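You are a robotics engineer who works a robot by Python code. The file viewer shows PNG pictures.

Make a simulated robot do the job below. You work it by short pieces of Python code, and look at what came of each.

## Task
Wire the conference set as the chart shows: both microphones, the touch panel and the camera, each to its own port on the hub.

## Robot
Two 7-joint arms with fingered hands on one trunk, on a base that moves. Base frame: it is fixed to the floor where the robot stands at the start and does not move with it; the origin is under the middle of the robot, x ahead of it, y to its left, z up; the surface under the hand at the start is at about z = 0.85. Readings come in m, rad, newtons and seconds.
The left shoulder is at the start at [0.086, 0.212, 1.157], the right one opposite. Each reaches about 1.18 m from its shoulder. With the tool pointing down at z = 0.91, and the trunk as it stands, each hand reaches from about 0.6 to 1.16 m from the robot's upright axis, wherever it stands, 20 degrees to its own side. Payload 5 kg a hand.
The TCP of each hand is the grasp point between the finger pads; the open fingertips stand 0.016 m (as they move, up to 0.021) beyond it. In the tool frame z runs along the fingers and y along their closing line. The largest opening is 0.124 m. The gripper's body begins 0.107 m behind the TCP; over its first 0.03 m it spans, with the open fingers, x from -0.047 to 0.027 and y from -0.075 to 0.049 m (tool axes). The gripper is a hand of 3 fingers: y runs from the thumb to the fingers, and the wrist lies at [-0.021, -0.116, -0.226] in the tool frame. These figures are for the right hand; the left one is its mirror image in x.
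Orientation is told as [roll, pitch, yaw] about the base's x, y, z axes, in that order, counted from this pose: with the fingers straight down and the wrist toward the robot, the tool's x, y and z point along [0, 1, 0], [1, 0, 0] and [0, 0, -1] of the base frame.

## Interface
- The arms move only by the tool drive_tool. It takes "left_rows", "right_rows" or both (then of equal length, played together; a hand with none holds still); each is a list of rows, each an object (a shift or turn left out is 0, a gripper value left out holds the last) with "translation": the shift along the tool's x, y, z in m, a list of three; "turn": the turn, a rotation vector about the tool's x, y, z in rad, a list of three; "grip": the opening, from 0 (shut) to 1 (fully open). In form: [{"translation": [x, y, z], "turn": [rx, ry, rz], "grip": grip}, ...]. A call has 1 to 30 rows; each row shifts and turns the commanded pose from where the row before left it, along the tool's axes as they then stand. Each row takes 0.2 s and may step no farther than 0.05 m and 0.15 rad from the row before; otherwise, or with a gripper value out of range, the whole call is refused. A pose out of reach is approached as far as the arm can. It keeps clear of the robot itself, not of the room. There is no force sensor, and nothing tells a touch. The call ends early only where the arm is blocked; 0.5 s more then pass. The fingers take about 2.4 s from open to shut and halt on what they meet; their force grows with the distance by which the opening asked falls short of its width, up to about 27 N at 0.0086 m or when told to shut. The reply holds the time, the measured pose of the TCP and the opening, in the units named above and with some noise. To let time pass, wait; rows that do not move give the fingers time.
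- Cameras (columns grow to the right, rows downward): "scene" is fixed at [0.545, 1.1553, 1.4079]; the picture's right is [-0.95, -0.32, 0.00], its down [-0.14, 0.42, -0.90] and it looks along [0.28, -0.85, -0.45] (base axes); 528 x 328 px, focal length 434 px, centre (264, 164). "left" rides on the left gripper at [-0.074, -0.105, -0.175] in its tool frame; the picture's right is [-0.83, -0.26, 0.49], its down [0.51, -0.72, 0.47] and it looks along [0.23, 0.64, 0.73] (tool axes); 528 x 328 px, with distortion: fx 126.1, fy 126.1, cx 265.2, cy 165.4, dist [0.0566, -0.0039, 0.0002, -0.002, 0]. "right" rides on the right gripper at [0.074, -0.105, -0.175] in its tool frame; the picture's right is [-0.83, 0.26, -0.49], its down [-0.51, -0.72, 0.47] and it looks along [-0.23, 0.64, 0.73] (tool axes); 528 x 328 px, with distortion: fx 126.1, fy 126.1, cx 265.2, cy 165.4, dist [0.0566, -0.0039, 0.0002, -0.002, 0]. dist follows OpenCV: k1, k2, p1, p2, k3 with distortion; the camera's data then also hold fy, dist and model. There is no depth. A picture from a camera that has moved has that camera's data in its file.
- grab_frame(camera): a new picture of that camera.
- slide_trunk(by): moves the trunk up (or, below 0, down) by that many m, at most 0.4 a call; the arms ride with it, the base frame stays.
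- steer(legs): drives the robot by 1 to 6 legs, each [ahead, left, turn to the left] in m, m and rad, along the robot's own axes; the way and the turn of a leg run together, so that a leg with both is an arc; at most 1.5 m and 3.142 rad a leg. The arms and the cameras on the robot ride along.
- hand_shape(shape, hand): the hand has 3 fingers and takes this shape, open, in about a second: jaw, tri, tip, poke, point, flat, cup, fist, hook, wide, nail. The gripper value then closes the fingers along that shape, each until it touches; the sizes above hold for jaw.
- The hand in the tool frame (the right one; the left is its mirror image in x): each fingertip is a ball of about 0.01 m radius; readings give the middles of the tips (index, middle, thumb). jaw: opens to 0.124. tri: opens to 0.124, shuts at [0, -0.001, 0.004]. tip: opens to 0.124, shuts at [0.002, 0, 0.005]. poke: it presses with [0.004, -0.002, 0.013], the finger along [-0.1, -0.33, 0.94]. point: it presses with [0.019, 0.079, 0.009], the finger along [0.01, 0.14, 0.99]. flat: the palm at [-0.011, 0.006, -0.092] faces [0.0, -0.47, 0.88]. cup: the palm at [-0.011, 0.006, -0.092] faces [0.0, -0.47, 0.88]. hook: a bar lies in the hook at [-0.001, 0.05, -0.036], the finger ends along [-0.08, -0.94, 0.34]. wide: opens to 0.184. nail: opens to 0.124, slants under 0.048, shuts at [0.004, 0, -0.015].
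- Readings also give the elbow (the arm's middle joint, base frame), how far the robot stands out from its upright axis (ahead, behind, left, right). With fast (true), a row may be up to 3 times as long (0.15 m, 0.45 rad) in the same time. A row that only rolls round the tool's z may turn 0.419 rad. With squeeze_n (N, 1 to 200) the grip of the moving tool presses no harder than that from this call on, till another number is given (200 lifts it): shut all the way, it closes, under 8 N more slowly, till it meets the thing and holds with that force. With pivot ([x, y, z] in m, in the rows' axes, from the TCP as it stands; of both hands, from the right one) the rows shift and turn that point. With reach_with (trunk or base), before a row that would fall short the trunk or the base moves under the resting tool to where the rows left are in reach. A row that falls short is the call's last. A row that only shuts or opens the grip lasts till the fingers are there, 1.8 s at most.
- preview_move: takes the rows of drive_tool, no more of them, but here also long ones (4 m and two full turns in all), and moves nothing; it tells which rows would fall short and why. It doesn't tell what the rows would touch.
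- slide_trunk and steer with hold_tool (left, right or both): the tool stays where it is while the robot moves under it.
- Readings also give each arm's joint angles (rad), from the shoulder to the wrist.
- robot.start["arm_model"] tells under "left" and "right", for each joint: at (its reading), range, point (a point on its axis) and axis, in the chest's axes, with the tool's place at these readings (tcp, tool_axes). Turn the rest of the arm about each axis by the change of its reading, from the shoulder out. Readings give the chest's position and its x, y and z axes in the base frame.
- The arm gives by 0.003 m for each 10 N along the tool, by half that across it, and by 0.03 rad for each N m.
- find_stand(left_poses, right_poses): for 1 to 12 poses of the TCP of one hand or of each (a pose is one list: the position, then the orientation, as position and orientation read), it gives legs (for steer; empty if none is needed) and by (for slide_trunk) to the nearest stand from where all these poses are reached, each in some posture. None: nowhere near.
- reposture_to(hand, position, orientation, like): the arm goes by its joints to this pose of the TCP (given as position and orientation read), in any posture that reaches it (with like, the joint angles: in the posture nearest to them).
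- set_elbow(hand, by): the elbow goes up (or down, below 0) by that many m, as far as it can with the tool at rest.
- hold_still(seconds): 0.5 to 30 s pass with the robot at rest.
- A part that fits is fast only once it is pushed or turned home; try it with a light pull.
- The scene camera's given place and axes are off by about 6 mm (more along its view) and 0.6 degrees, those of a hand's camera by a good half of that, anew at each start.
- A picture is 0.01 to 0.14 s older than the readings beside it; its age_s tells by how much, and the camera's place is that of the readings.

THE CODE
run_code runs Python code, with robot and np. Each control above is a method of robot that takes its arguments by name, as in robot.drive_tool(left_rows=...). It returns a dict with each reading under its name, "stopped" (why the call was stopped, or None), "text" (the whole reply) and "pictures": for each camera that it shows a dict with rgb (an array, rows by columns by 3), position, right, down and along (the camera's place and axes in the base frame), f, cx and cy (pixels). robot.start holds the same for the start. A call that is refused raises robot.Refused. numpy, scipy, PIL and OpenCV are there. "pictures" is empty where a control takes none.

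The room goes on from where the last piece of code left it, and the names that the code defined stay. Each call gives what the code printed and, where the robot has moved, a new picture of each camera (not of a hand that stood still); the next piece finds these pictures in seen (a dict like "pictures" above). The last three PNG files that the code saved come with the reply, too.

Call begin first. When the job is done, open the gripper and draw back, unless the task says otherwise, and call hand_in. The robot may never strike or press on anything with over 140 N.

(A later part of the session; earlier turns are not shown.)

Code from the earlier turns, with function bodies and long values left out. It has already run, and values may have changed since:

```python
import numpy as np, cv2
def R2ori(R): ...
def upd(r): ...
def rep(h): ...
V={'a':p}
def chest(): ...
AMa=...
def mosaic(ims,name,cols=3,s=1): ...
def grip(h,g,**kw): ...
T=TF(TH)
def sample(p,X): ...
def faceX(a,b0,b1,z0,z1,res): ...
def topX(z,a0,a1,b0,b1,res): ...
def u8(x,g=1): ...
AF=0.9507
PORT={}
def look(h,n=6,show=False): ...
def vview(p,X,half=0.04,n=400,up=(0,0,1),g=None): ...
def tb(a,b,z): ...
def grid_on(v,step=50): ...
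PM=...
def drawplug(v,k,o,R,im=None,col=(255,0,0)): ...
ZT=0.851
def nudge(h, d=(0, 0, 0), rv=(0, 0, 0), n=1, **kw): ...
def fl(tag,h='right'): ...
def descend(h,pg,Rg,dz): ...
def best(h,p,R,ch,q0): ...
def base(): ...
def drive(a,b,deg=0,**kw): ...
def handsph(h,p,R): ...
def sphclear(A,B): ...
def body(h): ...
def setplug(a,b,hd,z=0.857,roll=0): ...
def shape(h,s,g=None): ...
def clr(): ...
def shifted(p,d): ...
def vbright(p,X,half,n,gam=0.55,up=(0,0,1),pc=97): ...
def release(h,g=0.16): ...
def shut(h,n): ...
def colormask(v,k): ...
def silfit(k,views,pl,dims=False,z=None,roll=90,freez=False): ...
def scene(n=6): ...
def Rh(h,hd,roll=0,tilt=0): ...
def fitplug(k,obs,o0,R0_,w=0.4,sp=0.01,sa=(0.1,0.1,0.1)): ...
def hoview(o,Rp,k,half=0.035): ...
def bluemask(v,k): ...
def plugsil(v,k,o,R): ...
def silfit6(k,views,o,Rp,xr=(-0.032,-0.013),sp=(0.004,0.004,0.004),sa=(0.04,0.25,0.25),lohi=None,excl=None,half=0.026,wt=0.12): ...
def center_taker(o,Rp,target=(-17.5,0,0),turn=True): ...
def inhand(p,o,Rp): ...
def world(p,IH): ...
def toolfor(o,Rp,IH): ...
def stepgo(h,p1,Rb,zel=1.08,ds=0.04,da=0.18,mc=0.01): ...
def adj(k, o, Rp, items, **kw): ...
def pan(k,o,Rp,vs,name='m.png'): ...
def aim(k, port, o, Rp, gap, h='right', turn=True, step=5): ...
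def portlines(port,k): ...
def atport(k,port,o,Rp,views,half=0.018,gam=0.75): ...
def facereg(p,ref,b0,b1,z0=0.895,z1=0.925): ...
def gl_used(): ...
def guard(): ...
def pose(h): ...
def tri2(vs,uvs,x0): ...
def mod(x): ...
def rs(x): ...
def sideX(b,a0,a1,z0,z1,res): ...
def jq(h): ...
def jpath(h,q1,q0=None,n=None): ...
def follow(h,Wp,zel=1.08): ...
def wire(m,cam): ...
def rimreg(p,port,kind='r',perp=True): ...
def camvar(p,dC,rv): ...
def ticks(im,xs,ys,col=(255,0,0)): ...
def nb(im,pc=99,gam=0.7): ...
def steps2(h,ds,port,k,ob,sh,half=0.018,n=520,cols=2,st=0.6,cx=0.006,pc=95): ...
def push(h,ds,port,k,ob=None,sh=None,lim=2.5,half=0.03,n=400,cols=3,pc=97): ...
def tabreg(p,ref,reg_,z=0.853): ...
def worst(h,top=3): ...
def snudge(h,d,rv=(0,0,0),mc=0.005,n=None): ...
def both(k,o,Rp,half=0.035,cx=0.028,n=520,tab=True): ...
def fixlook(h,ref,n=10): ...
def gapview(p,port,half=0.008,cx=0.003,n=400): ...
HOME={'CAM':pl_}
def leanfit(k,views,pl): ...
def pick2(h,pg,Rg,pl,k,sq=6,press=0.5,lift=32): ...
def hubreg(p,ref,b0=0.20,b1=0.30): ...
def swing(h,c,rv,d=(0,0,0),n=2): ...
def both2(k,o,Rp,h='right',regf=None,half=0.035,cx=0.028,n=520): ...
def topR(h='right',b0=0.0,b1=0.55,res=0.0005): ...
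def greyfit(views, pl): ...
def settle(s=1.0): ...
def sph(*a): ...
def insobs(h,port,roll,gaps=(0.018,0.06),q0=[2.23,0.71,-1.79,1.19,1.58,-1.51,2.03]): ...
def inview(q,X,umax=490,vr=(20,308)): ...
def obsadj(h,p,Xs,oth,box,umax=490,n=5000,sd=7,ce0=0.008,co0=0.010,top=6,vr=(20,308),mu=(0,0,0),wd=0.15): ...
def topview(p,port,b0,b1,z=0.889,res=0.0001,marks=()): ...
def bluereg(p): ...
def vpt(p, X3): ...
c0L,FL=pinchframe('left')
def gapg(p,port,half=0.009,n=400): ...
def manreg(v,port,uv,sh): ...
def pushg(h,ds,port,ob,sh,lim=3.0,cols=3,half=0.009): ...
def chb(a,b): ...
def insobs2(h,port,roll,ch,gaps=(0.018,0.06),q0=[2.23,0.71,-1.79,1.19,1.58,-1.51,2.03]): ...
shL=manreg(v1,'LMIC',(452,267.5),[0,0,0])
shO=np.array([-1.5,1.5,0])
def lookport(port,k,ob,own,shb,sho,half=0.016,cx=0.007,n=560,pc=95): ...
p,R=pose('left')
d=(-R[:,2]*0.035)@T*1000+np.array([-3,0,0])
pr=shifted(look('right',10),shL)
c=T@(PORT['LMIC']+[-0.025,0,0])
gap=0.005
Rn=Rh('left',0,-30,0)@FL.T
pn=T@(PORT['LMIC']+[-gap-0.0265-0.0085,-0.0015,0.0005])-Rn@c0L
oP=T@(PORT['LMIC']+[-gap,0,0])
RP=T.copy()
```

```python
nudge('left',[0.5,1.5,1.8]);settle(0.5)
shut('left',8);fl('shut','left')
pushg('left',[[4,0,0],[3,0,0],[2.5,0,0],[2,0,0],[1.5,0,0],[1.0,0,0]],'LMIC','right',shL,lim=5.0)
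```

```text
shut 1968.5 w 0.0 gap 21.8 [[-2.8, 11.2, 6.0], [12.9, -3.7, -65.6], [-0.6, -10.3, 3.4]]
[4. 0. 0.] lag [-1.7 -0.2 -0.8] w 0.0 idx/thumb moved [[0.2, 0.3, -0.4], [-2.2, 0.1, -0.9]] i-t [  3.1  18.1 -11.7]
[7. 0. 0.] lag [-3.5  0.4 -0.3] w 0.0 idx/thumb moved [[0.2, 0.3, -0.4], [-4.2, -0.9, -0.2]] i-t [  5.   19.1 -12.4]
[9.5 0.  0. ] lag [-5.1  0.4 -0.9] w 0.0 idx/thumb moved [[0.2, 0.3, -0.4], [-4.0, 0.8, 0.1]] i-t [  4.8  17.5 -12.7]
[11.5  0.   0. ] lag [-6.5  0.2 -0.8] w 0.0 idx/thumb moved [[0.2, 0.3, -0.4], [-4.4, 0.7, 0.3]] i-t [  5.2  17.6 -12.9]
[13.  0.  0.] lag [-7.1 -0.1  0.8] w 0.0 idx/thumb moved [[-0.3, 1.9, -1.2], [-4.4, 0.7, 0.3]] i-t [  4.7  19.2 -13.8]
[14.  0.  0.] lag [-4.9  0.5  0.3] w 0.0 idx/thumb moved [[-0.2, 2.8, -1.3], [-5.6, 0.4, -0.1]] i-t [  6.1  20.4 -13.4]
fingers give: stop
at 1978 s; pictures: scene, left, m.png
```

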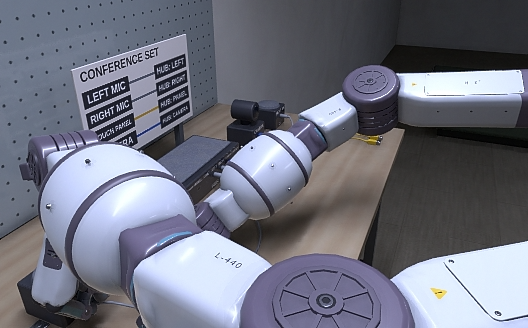

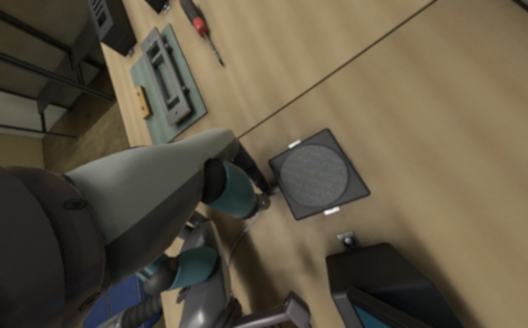

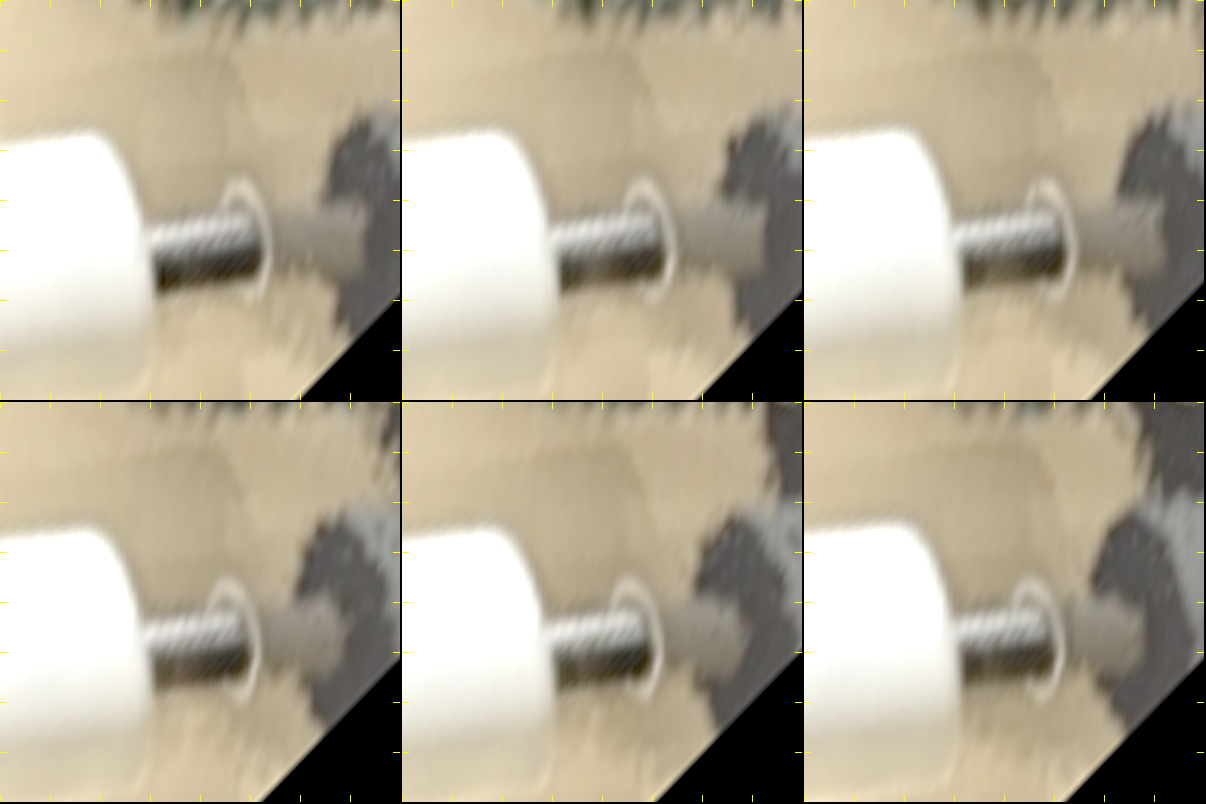

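```python
nudge('left',[-7,0,0],n=2);settle(0.6);release('left',0.15);nudge('left',[-2,0,0]);settle(0.6)
shL2=shL.copy()
_=both2('g',oP,RP,h='left',regf=lambda p:shifted(p,shO))
```

```text
tips-plug [[-30.9, 18.1, -10.1], [-30.7, -16.2, 8.7]]
at 1985 s; pictures: scene, left, m.png
```

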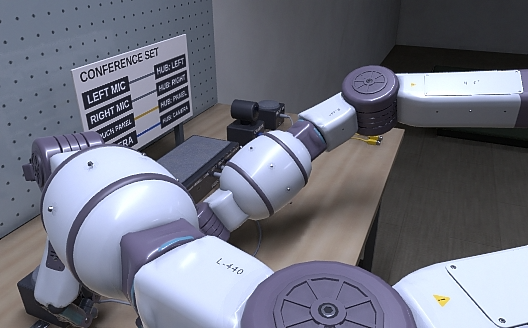

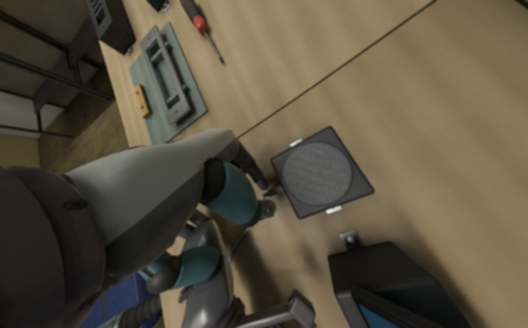

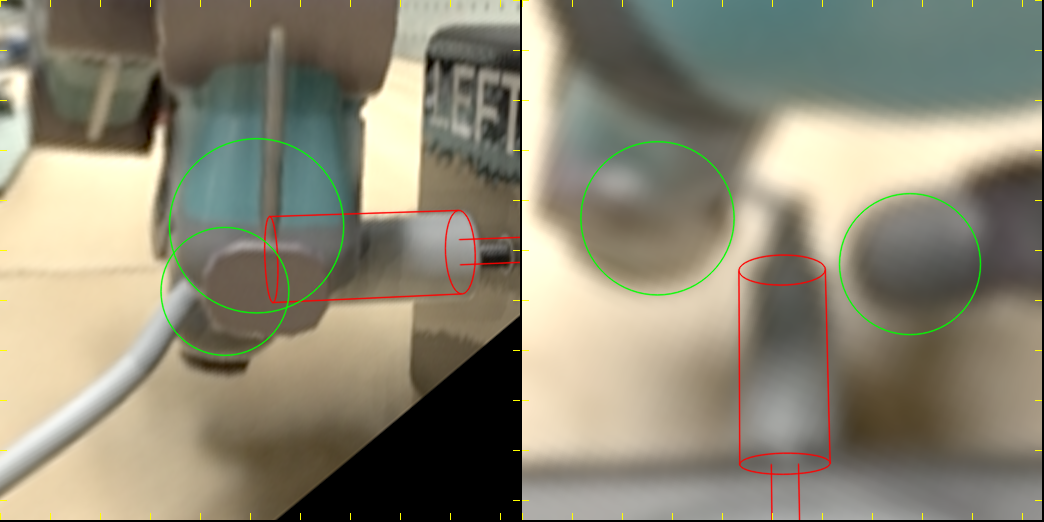

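```python
nudge('left',[-4,-1.0,0.8]);settle(0.6)
shut('left',8);fl('shut','left')
pushg('left',[[3,0,0],[2.5,0,0],[0.5,0,1.5],[0.5,-1.5,0],[0.5,0,-1.5],[0,0,-1.5]],'LMIC','right',shL,lim=4.5)
```

```text
shut 1987.9 w 0.0 gap 22.0 [[-3.0, 8.6, 5.7], [12.2, -5.1, -67.0], [0.5, -13.1, 4.0]]
[3. 0. 0.] lag [-1.5 -2.5 -0.1] w 0.0 idx/thumb moved [[0.0, 0.0, 0.0], [-0.4, 1.6, -0.3]] i-t [  2.4  17.  -11.3]
[5.5 0.  0. ] lag [-1.9 -2.  -1.1] w 0.0 idx/thumb moved [[0.0, 0.0, 0.0], [-0.8, 1.2, -0.5]] i-t [  2.8  17.4 -11. ]
[6.  0.  1.5] lag [-2.8 -0.4 -0.4] w 0.0 idx/thumb moved [[0.0, 0.0, 0.0], [-0.8, 1.2, -0.5]] i-t [  2.7  17.4 -11. ]
[ 6.5 -1.5  1.5] lag [-2.4 -1.3  0.9] w 0.0 idx/thumb moved [[-1.1, 0.6, -1.2], [-1.7, 1.0, 0.9]] i-t [  2.6  18.3 -13.7]
[ 7.  -1.5  0. ] lag [-3.2 -1.   0.3] w 0.0 idx/thumb moved [[-1.1, 0.6, -1.2], [-1.7, 1.0, 0.9]] i-t [  2.6  18.2 -13.8]
[ 7.  -1.5 -1.5] lag [-4.2 -1.1  1.7] w 0.0 idx/thumb moved [[-1.1, 0.6, -1.2], [-1.7, 1.0, 0.9]] i-t [  2.6  18.2 -13.8]
at 1998 s; pictures: scene, left, m.png
```

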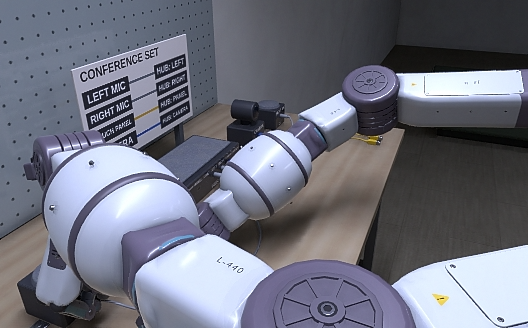

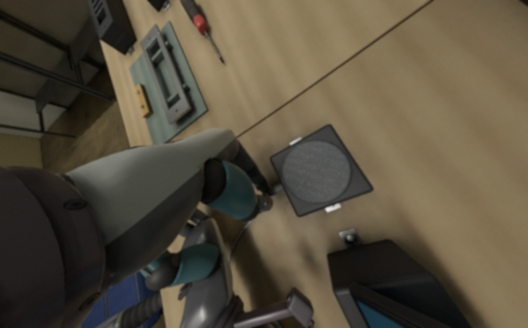

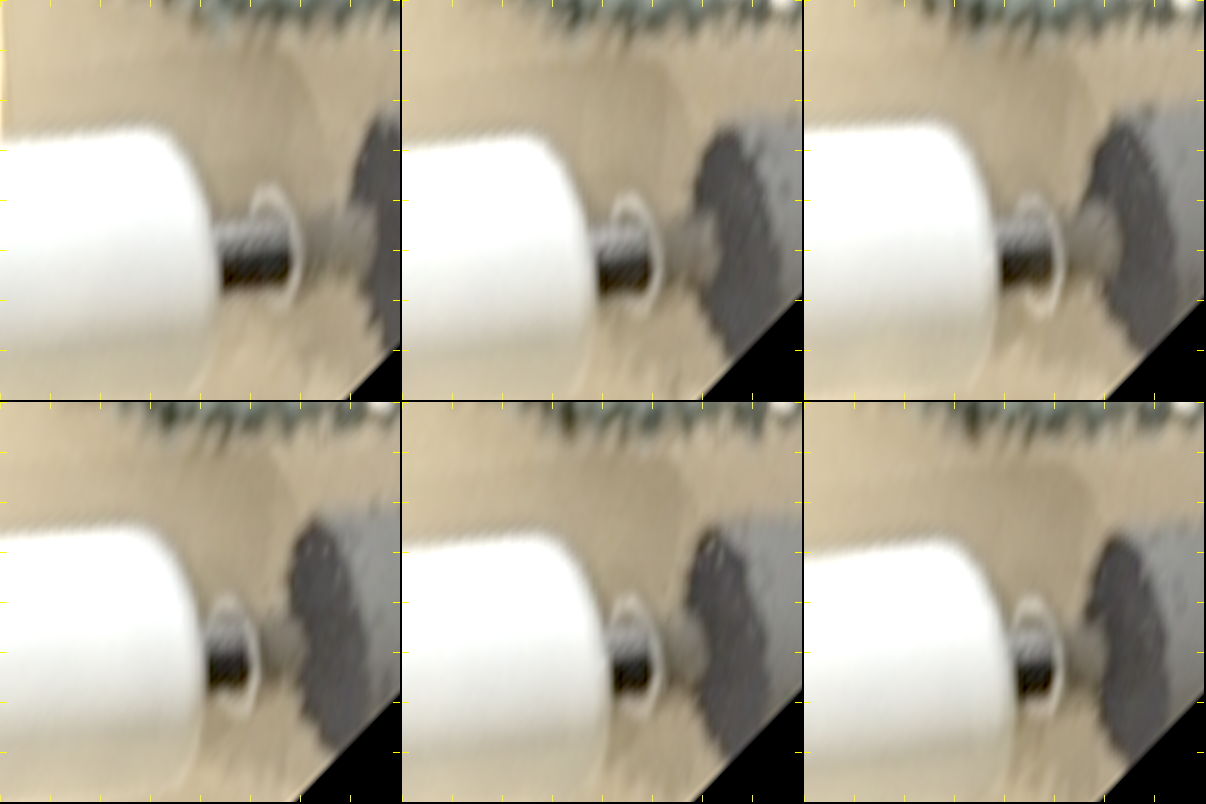

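```python
pushg('left',[[1.5,0.3,1.5],[1.5,0,0],[1.5,0,0],[1.0,0.8,0],[1.0,0,0.5],[0.5,-0.8,0]],'LMIC','right',shL,lim=3.5)
```

```text
[1.5 0.3 1.5] lag [ 0.6 -0.4 -1.5] w 0.0 idx/thumb moved [[0.0, 0.0, 0.0], [0.0, 0.0, 0.0]] i-t [  2.6  18.3 -13.7]
[3.  0.3 1.5] lag [ 0.4  1.  -1.1] w 0.0 idx/thumb moved [[0.0, 0.0, 0.0], [0.0, 0.0, 0.0]] i-t [  2.6  18.2 -13.8]
[4.5 0.3 1.5] lag [ 2.6  1.1 -0.8] w 0.0 idx/thumb moved [[0.0, 0.0, 0.0], [0.0, 0.0, 0.0]] i-t [  2.6  18.2 -13.8]
[5.5 1.1 1.5] lag [ 1.   1.  -1.9] w 0.0 idx/thumb moved [[0.0, 0.0, 0.0], [0.0, 0.0, 0.0]] i-t [  2.6  18.3 -13.8]
[6.5 1.1 2. ] lag [-0.8  1.4 -3.4] w 0.0 idx/thumb moved [[0.0, 0.0, 0.0], [-0.1, 1.8, -1.5]] i-t [  2.7  16.4 -12.3]
[7.  0.3 2. ] lag [-0.9  2.2 -3.4] w 0.0 idx/thumb moved [[0.0, 0.0, 0.0], [-0.7, 0.9, -0.9]] i-t [  3.2  17.4 -12.8]
at 2008 s; pictures: scene, left, m.png
```

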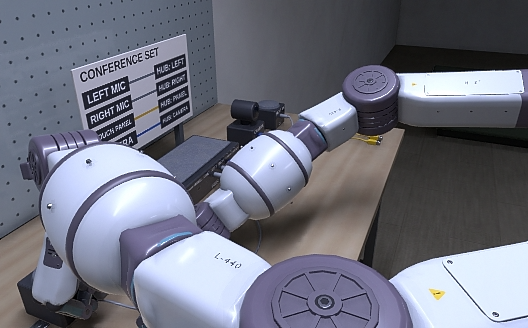

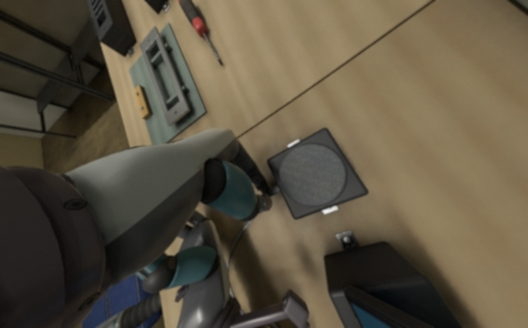

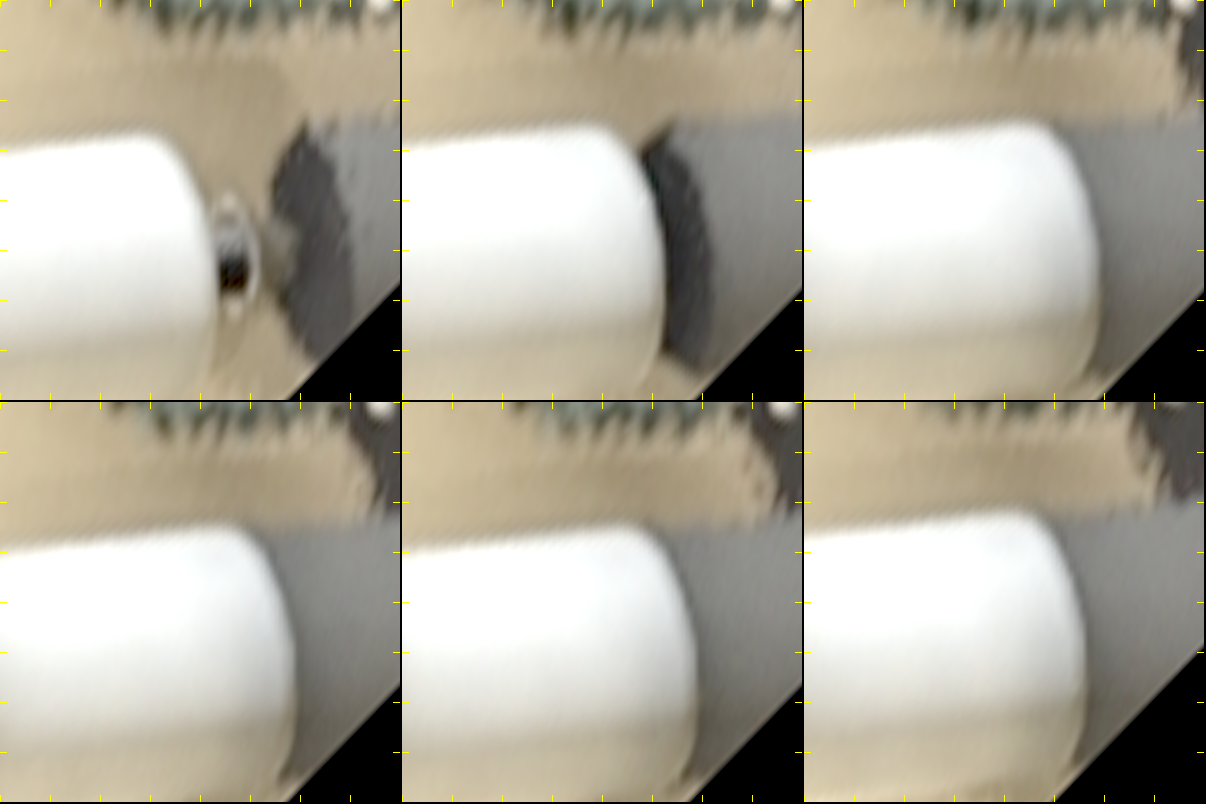

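```python
nudge('left',[-4.5,0,0],n=2);settle(0.6);release('left',0.15)
p,R=pose('left');d=(-R[:,2]*0.035)@T*1000+np.array([-4,0,0]);print(snudge('left',d,mc=0.003));settle(0.6);clr()
p2=shifted(look('right',12),shL);HOME['LMIC']=p2
mosaic([gapg(p2,'LMIC'),grid_on(vbright(p2,c,0.04,400,0.7,pc=97))],'m.png',2)
```

```text
True
clear env L 0.012/0.147 R 0.012/0.021  LR 0.067
at 2015 s; pictures: scene, left, m.png
```

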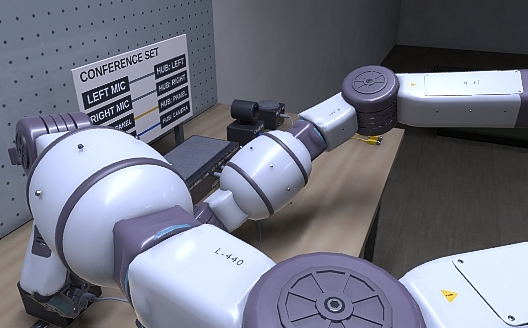

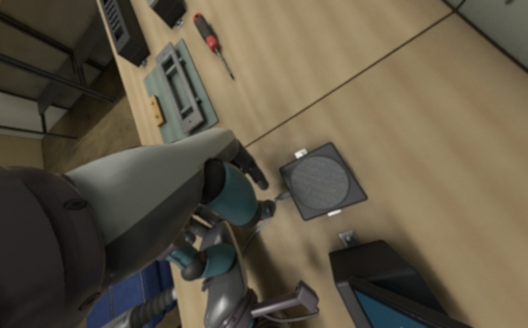

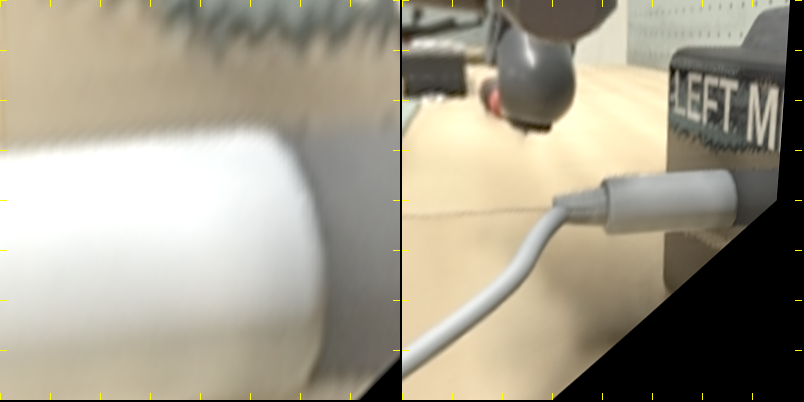

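```python
p,R=pose('left');stepgo('left',p+T@[0.0,0.03,0.06],R,mc=0.005);clr()
p,R=pose('left');stepgo('left',p+T@[-0.05,0.05,0.06],R,mc=0.005);clr()
p,R=pose('right');stepgo('right',p+T@[-0.015,-0.01,0.015],R,zel=1.03,mc=0.005)
p,R=pose('right');stepgo('right',p+T@[-0.02,-0.10,0.01],R,zel=1.05,mc=0.005);clr()
pr=look('right',10);print(pr['position']@T)
X=T@PORT['PANEL'];oth=body('left')
out=obsadj('right',pr,[X],oth,[(0.895,0.915),(0.605,0.635),(0.895,0.915)],umax=480,n=6000,sd=16,ce0=0.012,co0=0.02,wd=0.3,mu=(0,0,-20))
```

```text
left [0.9823 0.78   0.9861] [ 2.2 27.4 89.5] w 0.0209 elb [0.5666 0.9545 1.1797] q [2.164, 0.777, -1.447, 1.176, 1.396, -1.819, 2.005]
clear env L 0.041/0.206 R 0.012/0.021  LR 0.080
left [0.9359 0.8345 1.0463] [ 2.  27.3 89.6] w 0.0209 elb [0.5257 1.0033 1.1937] q [2.215, 0.908, -1.398, 1.299, 1.41, -1.911, 1.988]
clear env L 0.129/0.283 R 0.013/0.021  LR 0.077
right [0.8324 0.7893 0.9944] [-152.5   45.1  126.3] w 0.0232 elb [0.6098 0.2235 1.1255] q [2.093, 0.044, -2.04, 1.159, -2.529, -0.956, 1.283]
right [0.8006 0.6938 1.0051] [-152.5   45.1  126.3] w 0.0232 elb [0.598  0.1249 1.1539] q [2.149, 0.248, -2.065, 1.398, -2.538, -0.946, 1.23]
clear env L 0.129/0.283 R 0.048/0.047  LR 0.159
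[0.8648 0.593  0.9481]
11
0.018 0.095 [0.903 0.607 0.901] [  5.  25. -40.] [ 53. 106.] mg 0.56 arm 0.036 0.219 q6 -0.38
0.014 0.099 [0.913 0.608 0.913] [ -4.  20. -37.] [51. 45.] mg 0.53 arm 0.048 0.214 q6 -0.36
0.020 0.097 [0.906 0.606 0.913] [ -4.  13. -37.] [54. 38.] mg 0.55 arm 0.037 0.222 q6 -0.35
0.013 0.099 [0.915 0.606 0.901] [  4.  26. -38.] [103. 103.] mg 0.55 arm 0.037 0.219 q6 -0.42
0.014 0.099 [0.906 0.609 0.899] [  2.  26. -39.] [ 54. 123.] mg 0.55 arm 0.038 0.216 q6 -0.36
0.015 0.109 [0.896 0.606 0.902] [ 25.  36. -44.] [53. 78.] mg 0.58 arm 0.028 0.220 q6 -0.54
at 2027 s; pictures: scene, right, left
```

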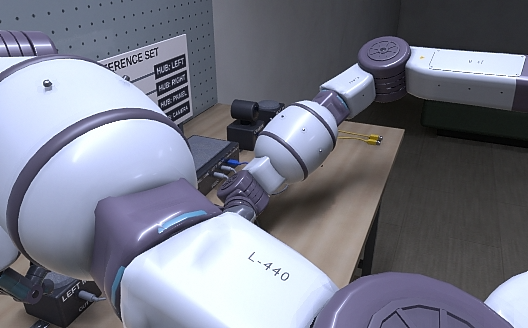

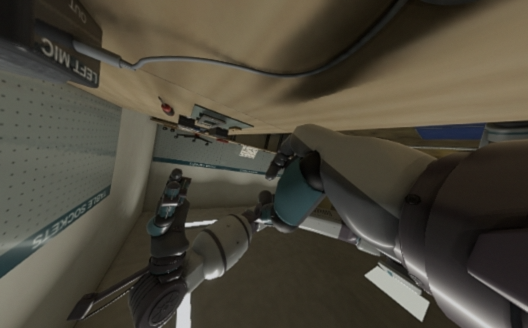

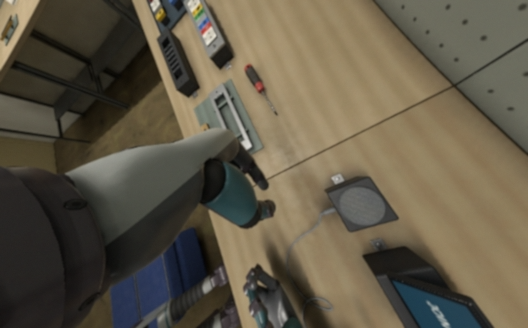

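```python
CB2=np.array([np.r_[tb(0.937,0.8131,0.889),0.014],np.r_[tb(0.915,0.8131,0.885),0.01],np.r_[tb(0.89,0.81,0.868),0.012],np.r_[tb(0.86,0.80,0.858),0.012],np.r_[tb(0.937,0.353,0.889),0.014],np.r_[tb(0.912,0.356,0.889),0.01],np.r_[tb(0.895,0.375,0.885),0.01],np.r_[tb(0.88,0.40,0.87),0.012]])
for o_ in out[:5]: print((o_[0]@T).round(3),'%.3f'%sphclear(handsph('right',*o_),CB2))
p,R=out[2]
ok=stepgo('right',p+T@[-0.03,0,0.02],R,zel=1.05,mc=0.01)
if ok: stepgo('right',p,R,zel=1.03,mc=0.01)
clr()
pr=look('right',16);V['panelport']=pr
b=PORT['PANEL'][1]
Xf=faceX(AF,b-0.015,b+0.015,0.877,0.901,0.00005)
im=nb(sample(pr,Xf),99.5,0.6)
mosaic([grid_on(im,20),vbright(pr,X,0.014,480,0.6,pc=99.5)],'m.png',2)
```

```text
[0.942 0.796 0.994] 0.035
[0.934 0.813 0.974] 0.020
[0.921 0.813 0.969] 0.015
[0.951 0.796 0.992] 0.032
[0.945 0.803 0.983] 0.025
right [0.9563 0.7343 0.9879] [-134.1   42.6  101.9] w 0.0232 elb [0.5898 0.149  1.0457] q [1.911, 0.209, -1.66, 1.37, -2.145, -0.188, 0.93]
right [0.9853 0.7348 0.9696] [-133.6   42.6  101.7] w 0.0232 elb [0.5992 0.1729 1.0626] q [1.953, 0.159, -1.758, 1.251, -2.149, -0.286, 1.012]
clear env L 0.129/0.282 R 0.022/0.039  LR 0.095
at 2034 s; pictures: scene, right, m.png
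```

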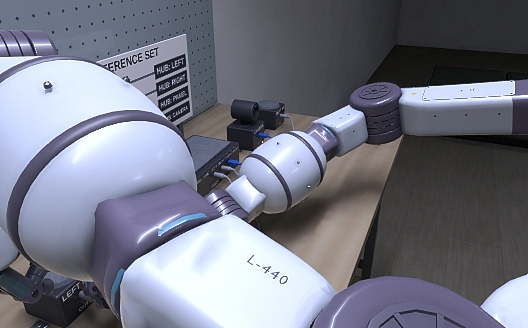

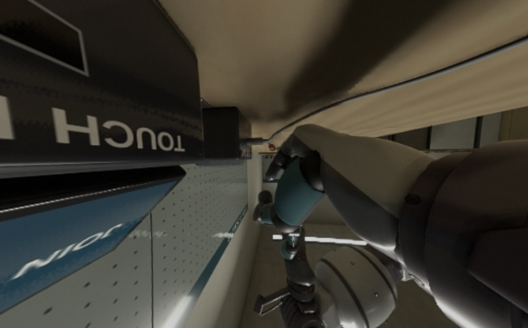

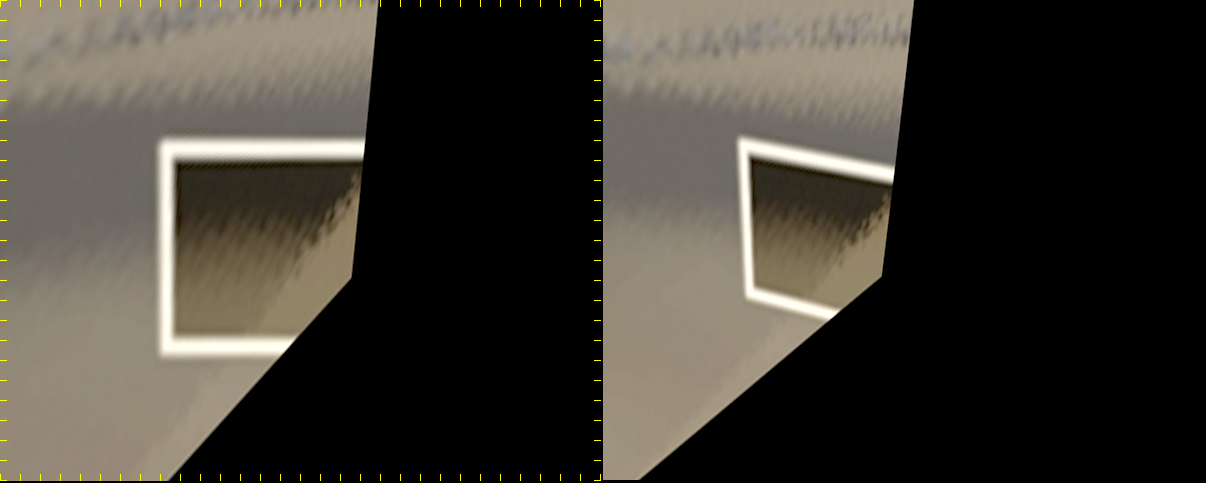

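```python
p,R=pose('right');ok=stepgo('right',p+T@[-0.04,-0.01,0.04],R,zel=1.04,mc=0.01)
p,R=pose('right');ok=stepgo('right',p+T@[-0.10,-0.16,0.10],R,zel=1.08,mc=0.01);clr()
print(PM['y'],AMa['right']['rg'])
for bb in (0.1,0.2,0.3):
    ch=chb(0.0,bb);q=[2.3,0.9,-1.9,1.9,-1.2,-1.0,-0.8]
    for hd,ro,pp in ((179,0,(0.635,-0.079,0.86)),(135,0,(0.635,-0.06,0.9)),(90,0,(0.65,-0.03,0.92)),(45,10,(0.66,0,0.93)),(0,30,(0.66,0,0.94)),(0,70,(0.66,0,0.95)),(0,110,(0.66,0,0.98))):
        e,mg,q,el=best('right',tb(*pp),Rh('right',hd,ro),ch,q);print(bb,hd,ro,'%.4f %.2f'%(e,mg),q.round(2),el.round(2))
```

```text
right [0.9435 0.7277 1.0091] [-133.6   42.6  101.7] w 0.0232 elb [0.5872 0.135  1.044 ] q [1.894, 0.244, -1.595, 1.447, -2.108, -0.113, 0.871]
right [0.8323 0.5748 1.1093] [-133.4   42.9  101.8] w 0.0232 elb [ 0.5169 -0.0341  1.1666] q [2.196, 0.639, -1.782, 1.965, -1.213, -0.192, 0.182]
clear env L 0.130/0.279 R 0.166/0.178  LR 0.223
{'kind': 'r', 'L': 0.026, 'w': 0.016, 'h': 0.012, 'l': 0.014, 'wp': 0.0117, 'hp': 0.008, 'ls': 0.009} [[-1.1519  2.9671]
 [-0.4014  2.5656]
 [-2.5656  2.5656]
 [ 0.0349  2.5133]
 [-2.8623  2.8623]
 [-2.0071  2.0071]
 [-3.002   3.002 ]]
0.1 179 0 0.0002 -0.32 [ 2.91  0.55 -2.89  1.95 -2.99 -0.52 -1.88] [ 0.38 -0.39  1.42]
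0.1 135 0 0.0000 0.27 [ 2.32  1.11 -1.86  2.2  -1.82  0.81 -2.73] [ 0.29 -0.55  1.19]
0.1 90 0 0.0000 0.23 [ 2.22  0.93 -1.69  2.29 -2.21  1.38 -1.7 ] [ 0.36 -0.51  1.18]
0.1 45 10 0.0000 0.40 [ 2.46  0.66 -1.9   2.09 -1.8   1.61 -0.94] [ 0.44 -0.42  1.27]
0.1 0 30 0.0000 0.45 [ 2.4   0.75 -1.81  2.   -1.46  1.55 -0.35] [ 0.42 -0.45  1.25]
0.1 0 70 0.0000 0.50 [ 1.94  1.05 -1.37  2.02 -1.3   1.17 -0.68] [ 0.31 -0.54  1.11]
0.1 0 110 0.0000 0.59 [ 1.4   1.09 -0.98  1.93 -0.74  0.89 -1.27] [ 0.24 -0.54  1.01]
0.2 179 0 0.0004 -0.42 [ 2.95  0.7  -2.98  1.89 -3.14 -0.66 -1.88] [ 0.34 -0.34  1.4 ]
0.2 135 0 0.0006 -0.54 [ 3.16  0.64 -3.1   2.15 -2.72 -0.1  -1.61] [ 0.3  -0.32  1.47]
0.2 90 0 0.0000 0.22 [ 2.12  1.16 -1.59  2.29 -2.19  1.3  -1.92] [ 0.28 -0.46  1.15]
0.2 45 10 0.0000 0.37 [ 2.43  0.88 -1.88  2.14 -1.88  1.61 -1.11] [ 0.38 -0.39  1.24]
0.2 0 30 0.0000 0.42 [ 2.4   0.94 -1.81  2.02 -1.5   1.59 -0.51] [ 0.36 -0.41  1.23]
0.2 0 70 0.0000 0.55 [ 1.94  1.21 -1.38  1.96 -1.19  1.22 -0.89] [ 0.25 -0.47  1.12]
0.2 0 110 0.0000 0.68 [ 1.43  1.23 -1.02  1.84 -0.56  1.03 -1.46] [ 0.21 -0.47  1.05]
0.3 179 0 0.0006 -0.48 [ 2.99  0.83 -3.05  1.78 -3.26 -0.81 -1.9 ] [ 0.31 -0.29  1.38]
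0.3 135 0 0.0010 -0.68 [ 3.24  0.76 -3.25  2.05 -3.01 -0.26 -1.47] [ 0.26 -0.27  1.45]
0.3 90 0 0.0000 0.27 [ 2.05  1.35 -1.5   2.24 -2.13  1.18 -2.15] [ 0.2  -0.39  1.15]
0.3 45 10 0.0000 0.37 [ 2.37  1.1  -1.81  2.14 -1.95  1.61 -1.31] [ 0.31 -0.35  1.21]
0.3 0 30 0.0000 0.39 [ 2.39  1.12 -1.8   2.   -1.55  1.62 -0.7 ] [ 0.3  -0.35  1.21]
0.3 0 70 0.0000 0.65 [ 1.96  1.32 -1.41  1.86 -1.11  1.29 -1.11] [ 0.21 -0.39  1.14]
0.3 0 110 0.0000 0.81 [ 1.53  1.33 -1.15  1.7  -0.42  1.19 -1.62] [ 0.19 -0.39  1.09]
at 2044 s; pictures: scene, right
```

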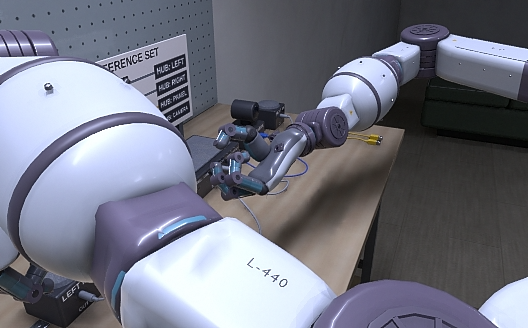

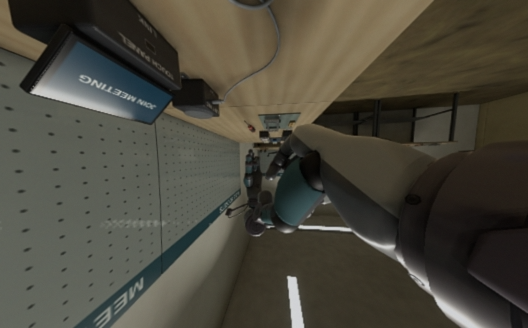

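```python
for bb in (0.1,0.2):
    ch=chb(0.0,bb);q=[2.2,1.0,-1.7,1.9,1.0,-0.3,-0.7]
    for hd,ro,pp in ((179,0,(0.635,-0.079,0.85)),(135,0,(0.66,-0.09,0.92)),(90,0,(0.68,-0.1,1.0)),(45,20,(0.70,-0.1,1.05)),(0,45,(0.70,-0.1,1.1)),(0,90,(0.70,-0.1,1.2)),(0,90,(0.70,-0.1,1.4)),(0,90,(0.70,-0.1,1.0)),(0,60,(0.72,-0.1,0.88))):
        e,mg,q,el=best('right',tb(*pp),Rh('right',hd,ro),ch,q);print(bb,hd,ro,'%.4f %.2f'%(e,mg),q.round(2),el.round(2))
print(jq('right'),jq('left'))
```

```text
0.1 179 0 0.0000 0.56 [ 1.65  1.03 -1.14  1.95  1.78 -1.18 -0.76] [ 0.3  -0.53  1.04]
0.1 135 0 0.0000 0.38 [ 1.82  1.13 -1.22  2.13  1.36 -1.06  0.22] [ 0.27 -0.55  1.09]
0.1 90 0 0.0000 0.31 [ 2.22  1.05 -1.5   2.21  1.1  -1.4   1.18] [ 0.31 -0.54  1.18]
0.1 45 20 0.0000 0.34 [ 2.53  0.86 -1.76  1.91  1.56 -1.66  1.79] [ 0.37 -0.48  1.28]
0.1 0 45 0.0000 0.38 [ 2.5   0.97 -1.65  1.82  1.92 -1.62  2.45] [ 0.33 -0.52  1.26]
0.1 0 90 0.0000 0.57 [ 1.89  1.09 -0.89  1.75  2.25 -1.43  2.31] [ 0.29 -0.55  1.12]
0.1 0 90 0.0000 0.40 [ 2.33  0.96 -1.04  1.5   2.38 -1.61  2.45] [ 0.34 -0.52  1.23]
0.1 0 90 0.0000 0.68 [ 1.41  1.07 -0.7   1.8   2.07 -1.32  2.13] [ 0.25 -0.54  1.01]
0.1 0 60 0.0000 0.70 [ 2.01  1.06 -1.54  1.81  1.8  -1.24  2.26] [ 0.31 -0.54  1.12]
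0.2 179 0 0.0000 0.63 [ 1.55  1.16 -1.02  1.89  1.88 -1.25 -0.96] [ 0.25 -0.46  1.05]
0.2 135 0 0.0000 0.45 [ 1.71  1.28 -1.1   2.07  1.52 -1.03 -0.04] [ 0.21 -0.48  1.1 ]
0.2 90 0 0.0000 0.34 [ 2.11  1.24 -1.38  2.18  1.14 -1.33  0.97] [ 0.24 -0.47  1.16]
0.2 45 20 0.0000 0.33 [ 2.52  1.03 -1.74  1.89  1.51 -1.68  1.62] [ 0.32 -0.43  1.25]
0.2 0 45 0.0000 0.32 [ 2.51  1.1  -1.66  1.77  1.9  -1.69  2.27] [ 0.29 -0.45  1.24]
0.2 0 90 0.0000 0.44 [ 1.87  1.18 -0.87  1.62  2.31 -1.57  2.16] [ 0.26 -0.47  1.12]
0.2 0 90 0.0000 0.27 [ 2.38  1.05 -1.11  1.37  2.43 -1.74  2.31] [ 0.31 -0.44  1.24]
0.2 0 90 0.0000 0.56 [ 1.34  1.15 -0.6   1.68  2.15 -1.45  1.97] [ 0.22 -0.46  1.02]
0.2 0 60 0.0000 0.70 [ 1.96  1.17 -1.48  1.73  1.84 -1.31  2.07] [ 0.27 -0.46  1.12]
[ 2.196  0.639 -1.782  1.965 -1.213 -0.192  0.182] [ 2.236  0.906 -1.391  1.297  1.41  -1.929  1.988]
at 2044 s; pictures: none, as the robot has not moved
```

```python
stepgo('left',tb(0.78,0.90,1.08),Rh('left',0,-35));clr()
p,R=pose('right');stepgo('right',p+T@[-0.05,-0.22,0.05],R);clr()
drive(0.0,0.13);clr()
ps=scene(8)
Xt=topX(0.855,0.52,1.0,-0.25,0.85,0.001);im=nb(sample(ps,Xt),99,0.8)
im=ticks(im,[(0.85-b)/0.001 for b in np.arange(-0.2,0.85,0.1)],[(1.0-a)/0.001 for a in np.arange(0.6,1.0,0.1)])
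mosaic([im],'m.png',1)
```

```text
left [0.8531 0.8307 1.0788] [ 0.1 35.  85.8] w 0.0209 elb [0.4635 1.0608 1.1895] q [2.189, 1.087, -1.299, 1.559, 1.56, -1.911, 2.056]
clear env L 0.204/0.307 R 0.166/0.178  LR 0.203
right [0.7651 0.3586 1.1587] [-133.5   42.7  101.8] w 0.0232 elb [ 0.3282 -0.1788  1.1028] q [1.854, 1.124, -1.299, 2.142, -0.394, 0.267, -0.698]
clear env L 0.204/0.300 R 0.215/0.190  LR 0.425
base [ 0.0003  0.1396 -0.3351] [0.0813, 0.1273, 1.1701]
clear env L 0.207/0.314 R 0.215/0.195  LR 0.425
at 2062 s; pictures: scene, right, left, m.png
```

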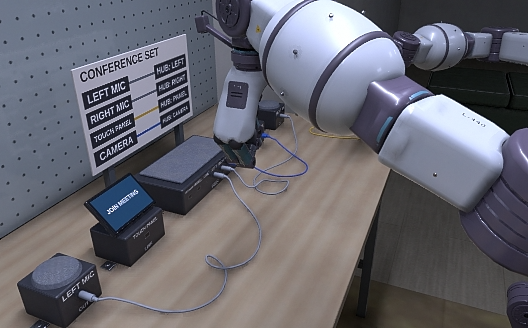

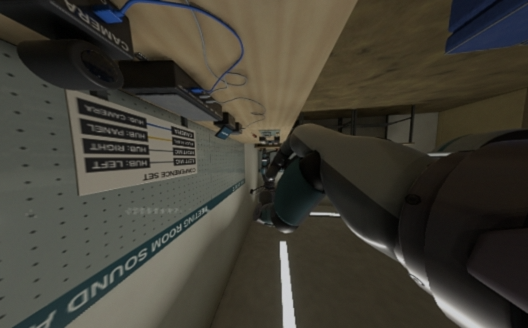

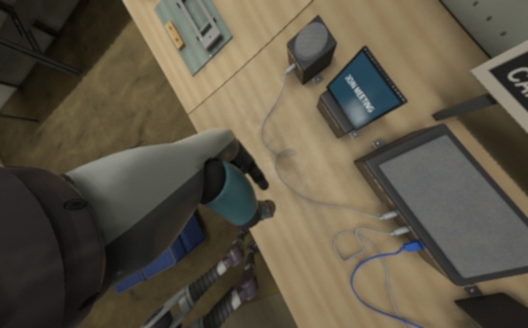

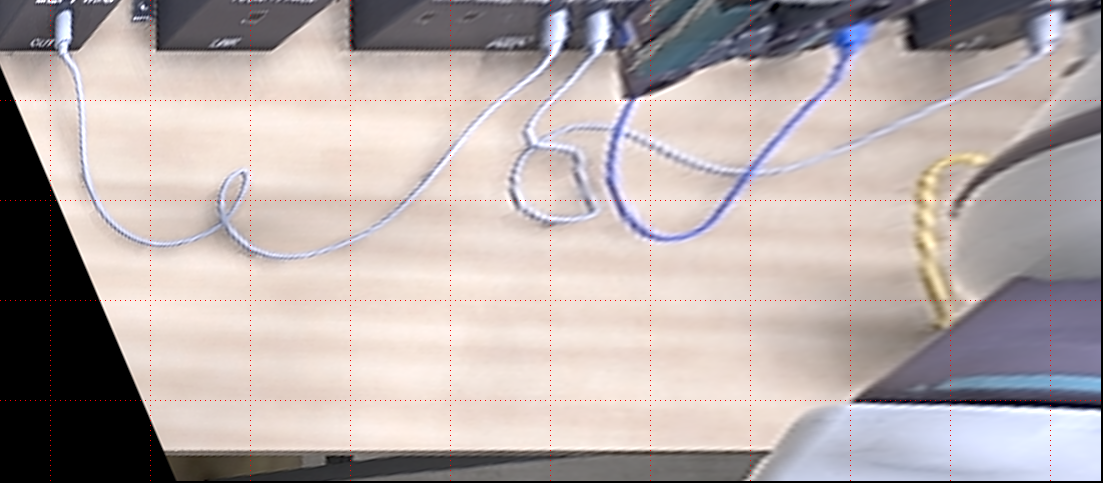

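```python
Rn=Rh('right',179,0);pn=tb(0.68,-0.06,1.10)
e,mg,q,el=best('right',pn,Rn,chest(),[1.65,1.03,-1.14,1.95,1.78,-1.18,-0.76]);print(e,mg,q.round(2),el)
r=upd(robot.reposture_to(hand='right',position=[float(x) for x in pn],orientation=[float(x) for x in R2ori(Rn)],like=[float(x) for x in q]));print(r.get('stopped'));settle(0.8);rep('right');clr()
grip('right',0.15)
ok=stepgo('right',tb(0.66,0.02,0.905),Rn,zel=1.02);clr()
pB=look('right',10)
Xt=topX(0.859,0.57,0.72,-0.19,-0.01,0.00025);im=nb(sample(pB,Xt),99,0.8)
mosaic([ticks(im,[(-0.01-b)/0.00025 for b in (-0.079,-0.119)],[(0.72-a)/0.00025 for a in (0.62,0.65)])],'m.png',1)
```

```text
3.219638735031705e-06 0.5776962759350592 [ 2.13  0.95 -1.21  1.76  2.06 -1.43 -0.7 ] [ 0.349  -0.4816  1.1713]
None
right [ 0.6721 -0.1171  1.0995] [ 0.  -0.2 84.1] w 0.0232 elb [ 0.3519 -0.4776  1.1571] q [2.061, 0.941, -1.126, 1.758, 2.026, -1.463, -0.681]
clear env L 0.207/0.316 R 0.229/0.311  LR 0.530
right [ 0.6608 -0.035   0.906 ] [ 0.1  0.2 84.5] w 0.0186 elb [ 0.3628 -0.4642  1.0746] q [1.852, 0.899, -1.251, 1.897, 1.805, -1.185, -0.651]
clear env L 0.207/0.309 R 0.036/0.168  LR 0.470
at 2074 s; pictures: scene, right, m.png
```

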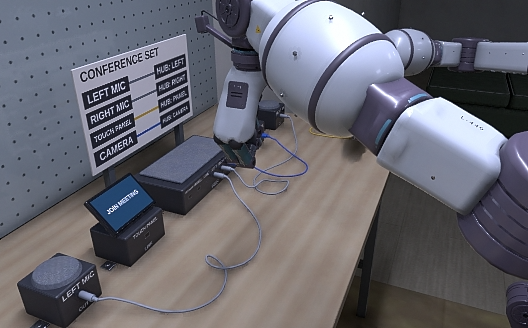

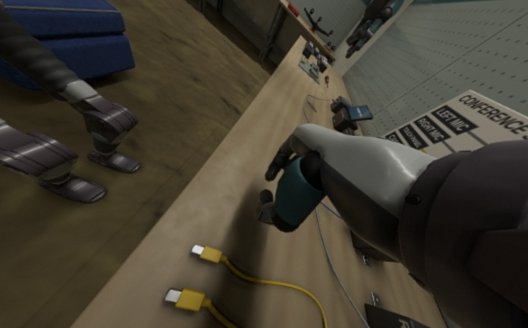

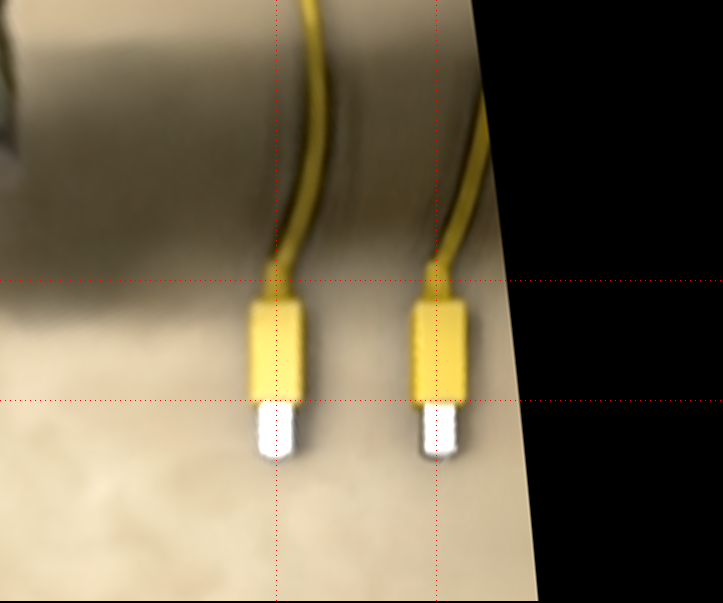

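```python
stepgo('right',tb(0.675,-0.125,0.915),Rn,zel=1.02);pC=look('right',10)
ply=setplug(0.619,-0.079,180,ZT+0.008,90)
ply=silfit('y',[pB,pC],ply,dims=True)
ply1=silfit('y',[pB],setplug(0.619,-0.1195,180,ZT+0.008,90))
ims=[drawplug(vview(q,ply[0]-0.009*ply[1][:,0],0.035,450),'y',*ply) for q in (pB,pC)]
mosaic(ims,'m.png',2)
```

```text
right [ 0.6614 -0.1792  0.9139] [ 0.1  0.2 84.5] w 0.0186 elb [ 0.2867 -0.511   1.0894] q [1.812, 1.082, -1.183, 1.803, 1.946, -1.288, -0.922]
y [ 0.6201 -0.0835  0.8548] hd -173.1 dims [0.0255 0.0075 0.0016] rms 0.123
y [ 0.6198 -0.1194  0.859 ] hd 179.3 dims [0.026 0.016 0.012] rms 0.172
at 2079 s; pictures: scene, right, m.png
```

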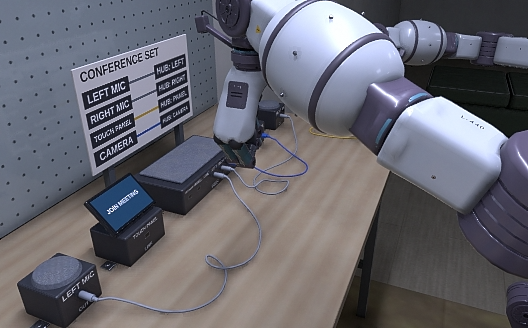

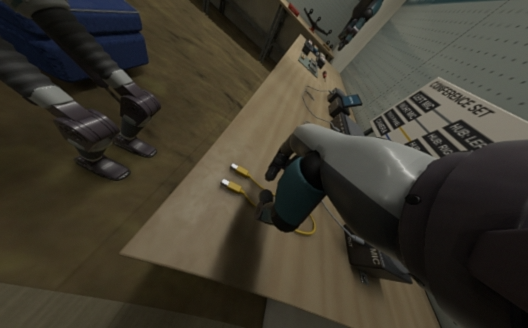

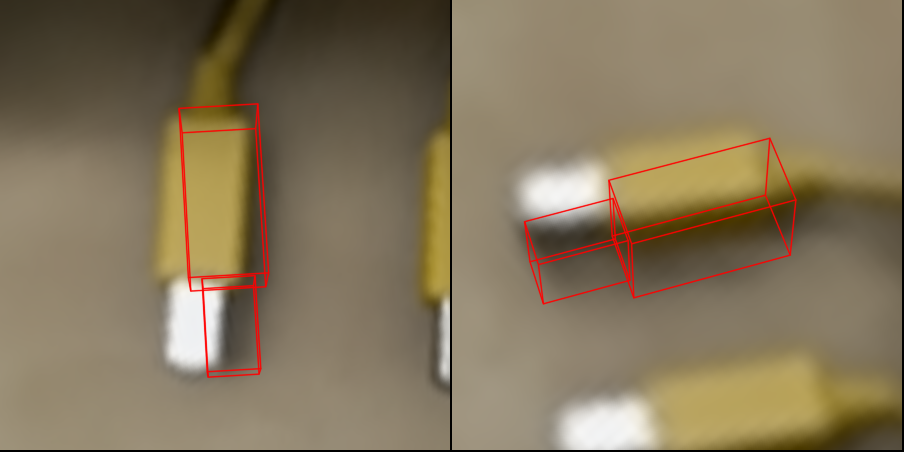

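```python
_cm0=colormask
def colormask(v,k):
    if k!='y': return _cm0(v,k)
    im=v['rgbf'].clip(1);s=(im[...,0]+im[...,1])/2-1.0*im[...,2];s=s/((im[...,0]+im[...,1])/2+3)
    lo=np.percentile(s,45);hi=np.percentile(s,93);hi=lo+0.75*(hi-lo)
    return ((s-lo)/(hi-lo)).clip(0,1)
ply=setplug(0.619,-0.079,180,ZT+0.008,90)
ms=[u8(255*np.repeat(colormask(vview(q,ply[0]-0.009*ply[1][:,0],0.028,300),'y')[...,None],3,2)) for q in (pB,pC)]
ply=silfit('y',[pB,pC],ply,dims=False)
_=silfit('y',[pB,pC],ply,dims=True)
ims=[drawplug(vview(q,ply[0]-0.009*ply[1][:,0],0.028,450),'y',*ply) for q in (pB,pC)]
mosaic(ims+ms,'m.png',2)
```

```text
y [ 0.6199 -0.0789  0.859 ] hd 176.8 dims [0.026 0.016 0.012] rms 0.173
y [ 0.6192 -0.0788  0.8576] hd 177.8 dims [0.0292 0.0131 0.0144] rms 0.168
at 2079 s; pictures: m.png
```

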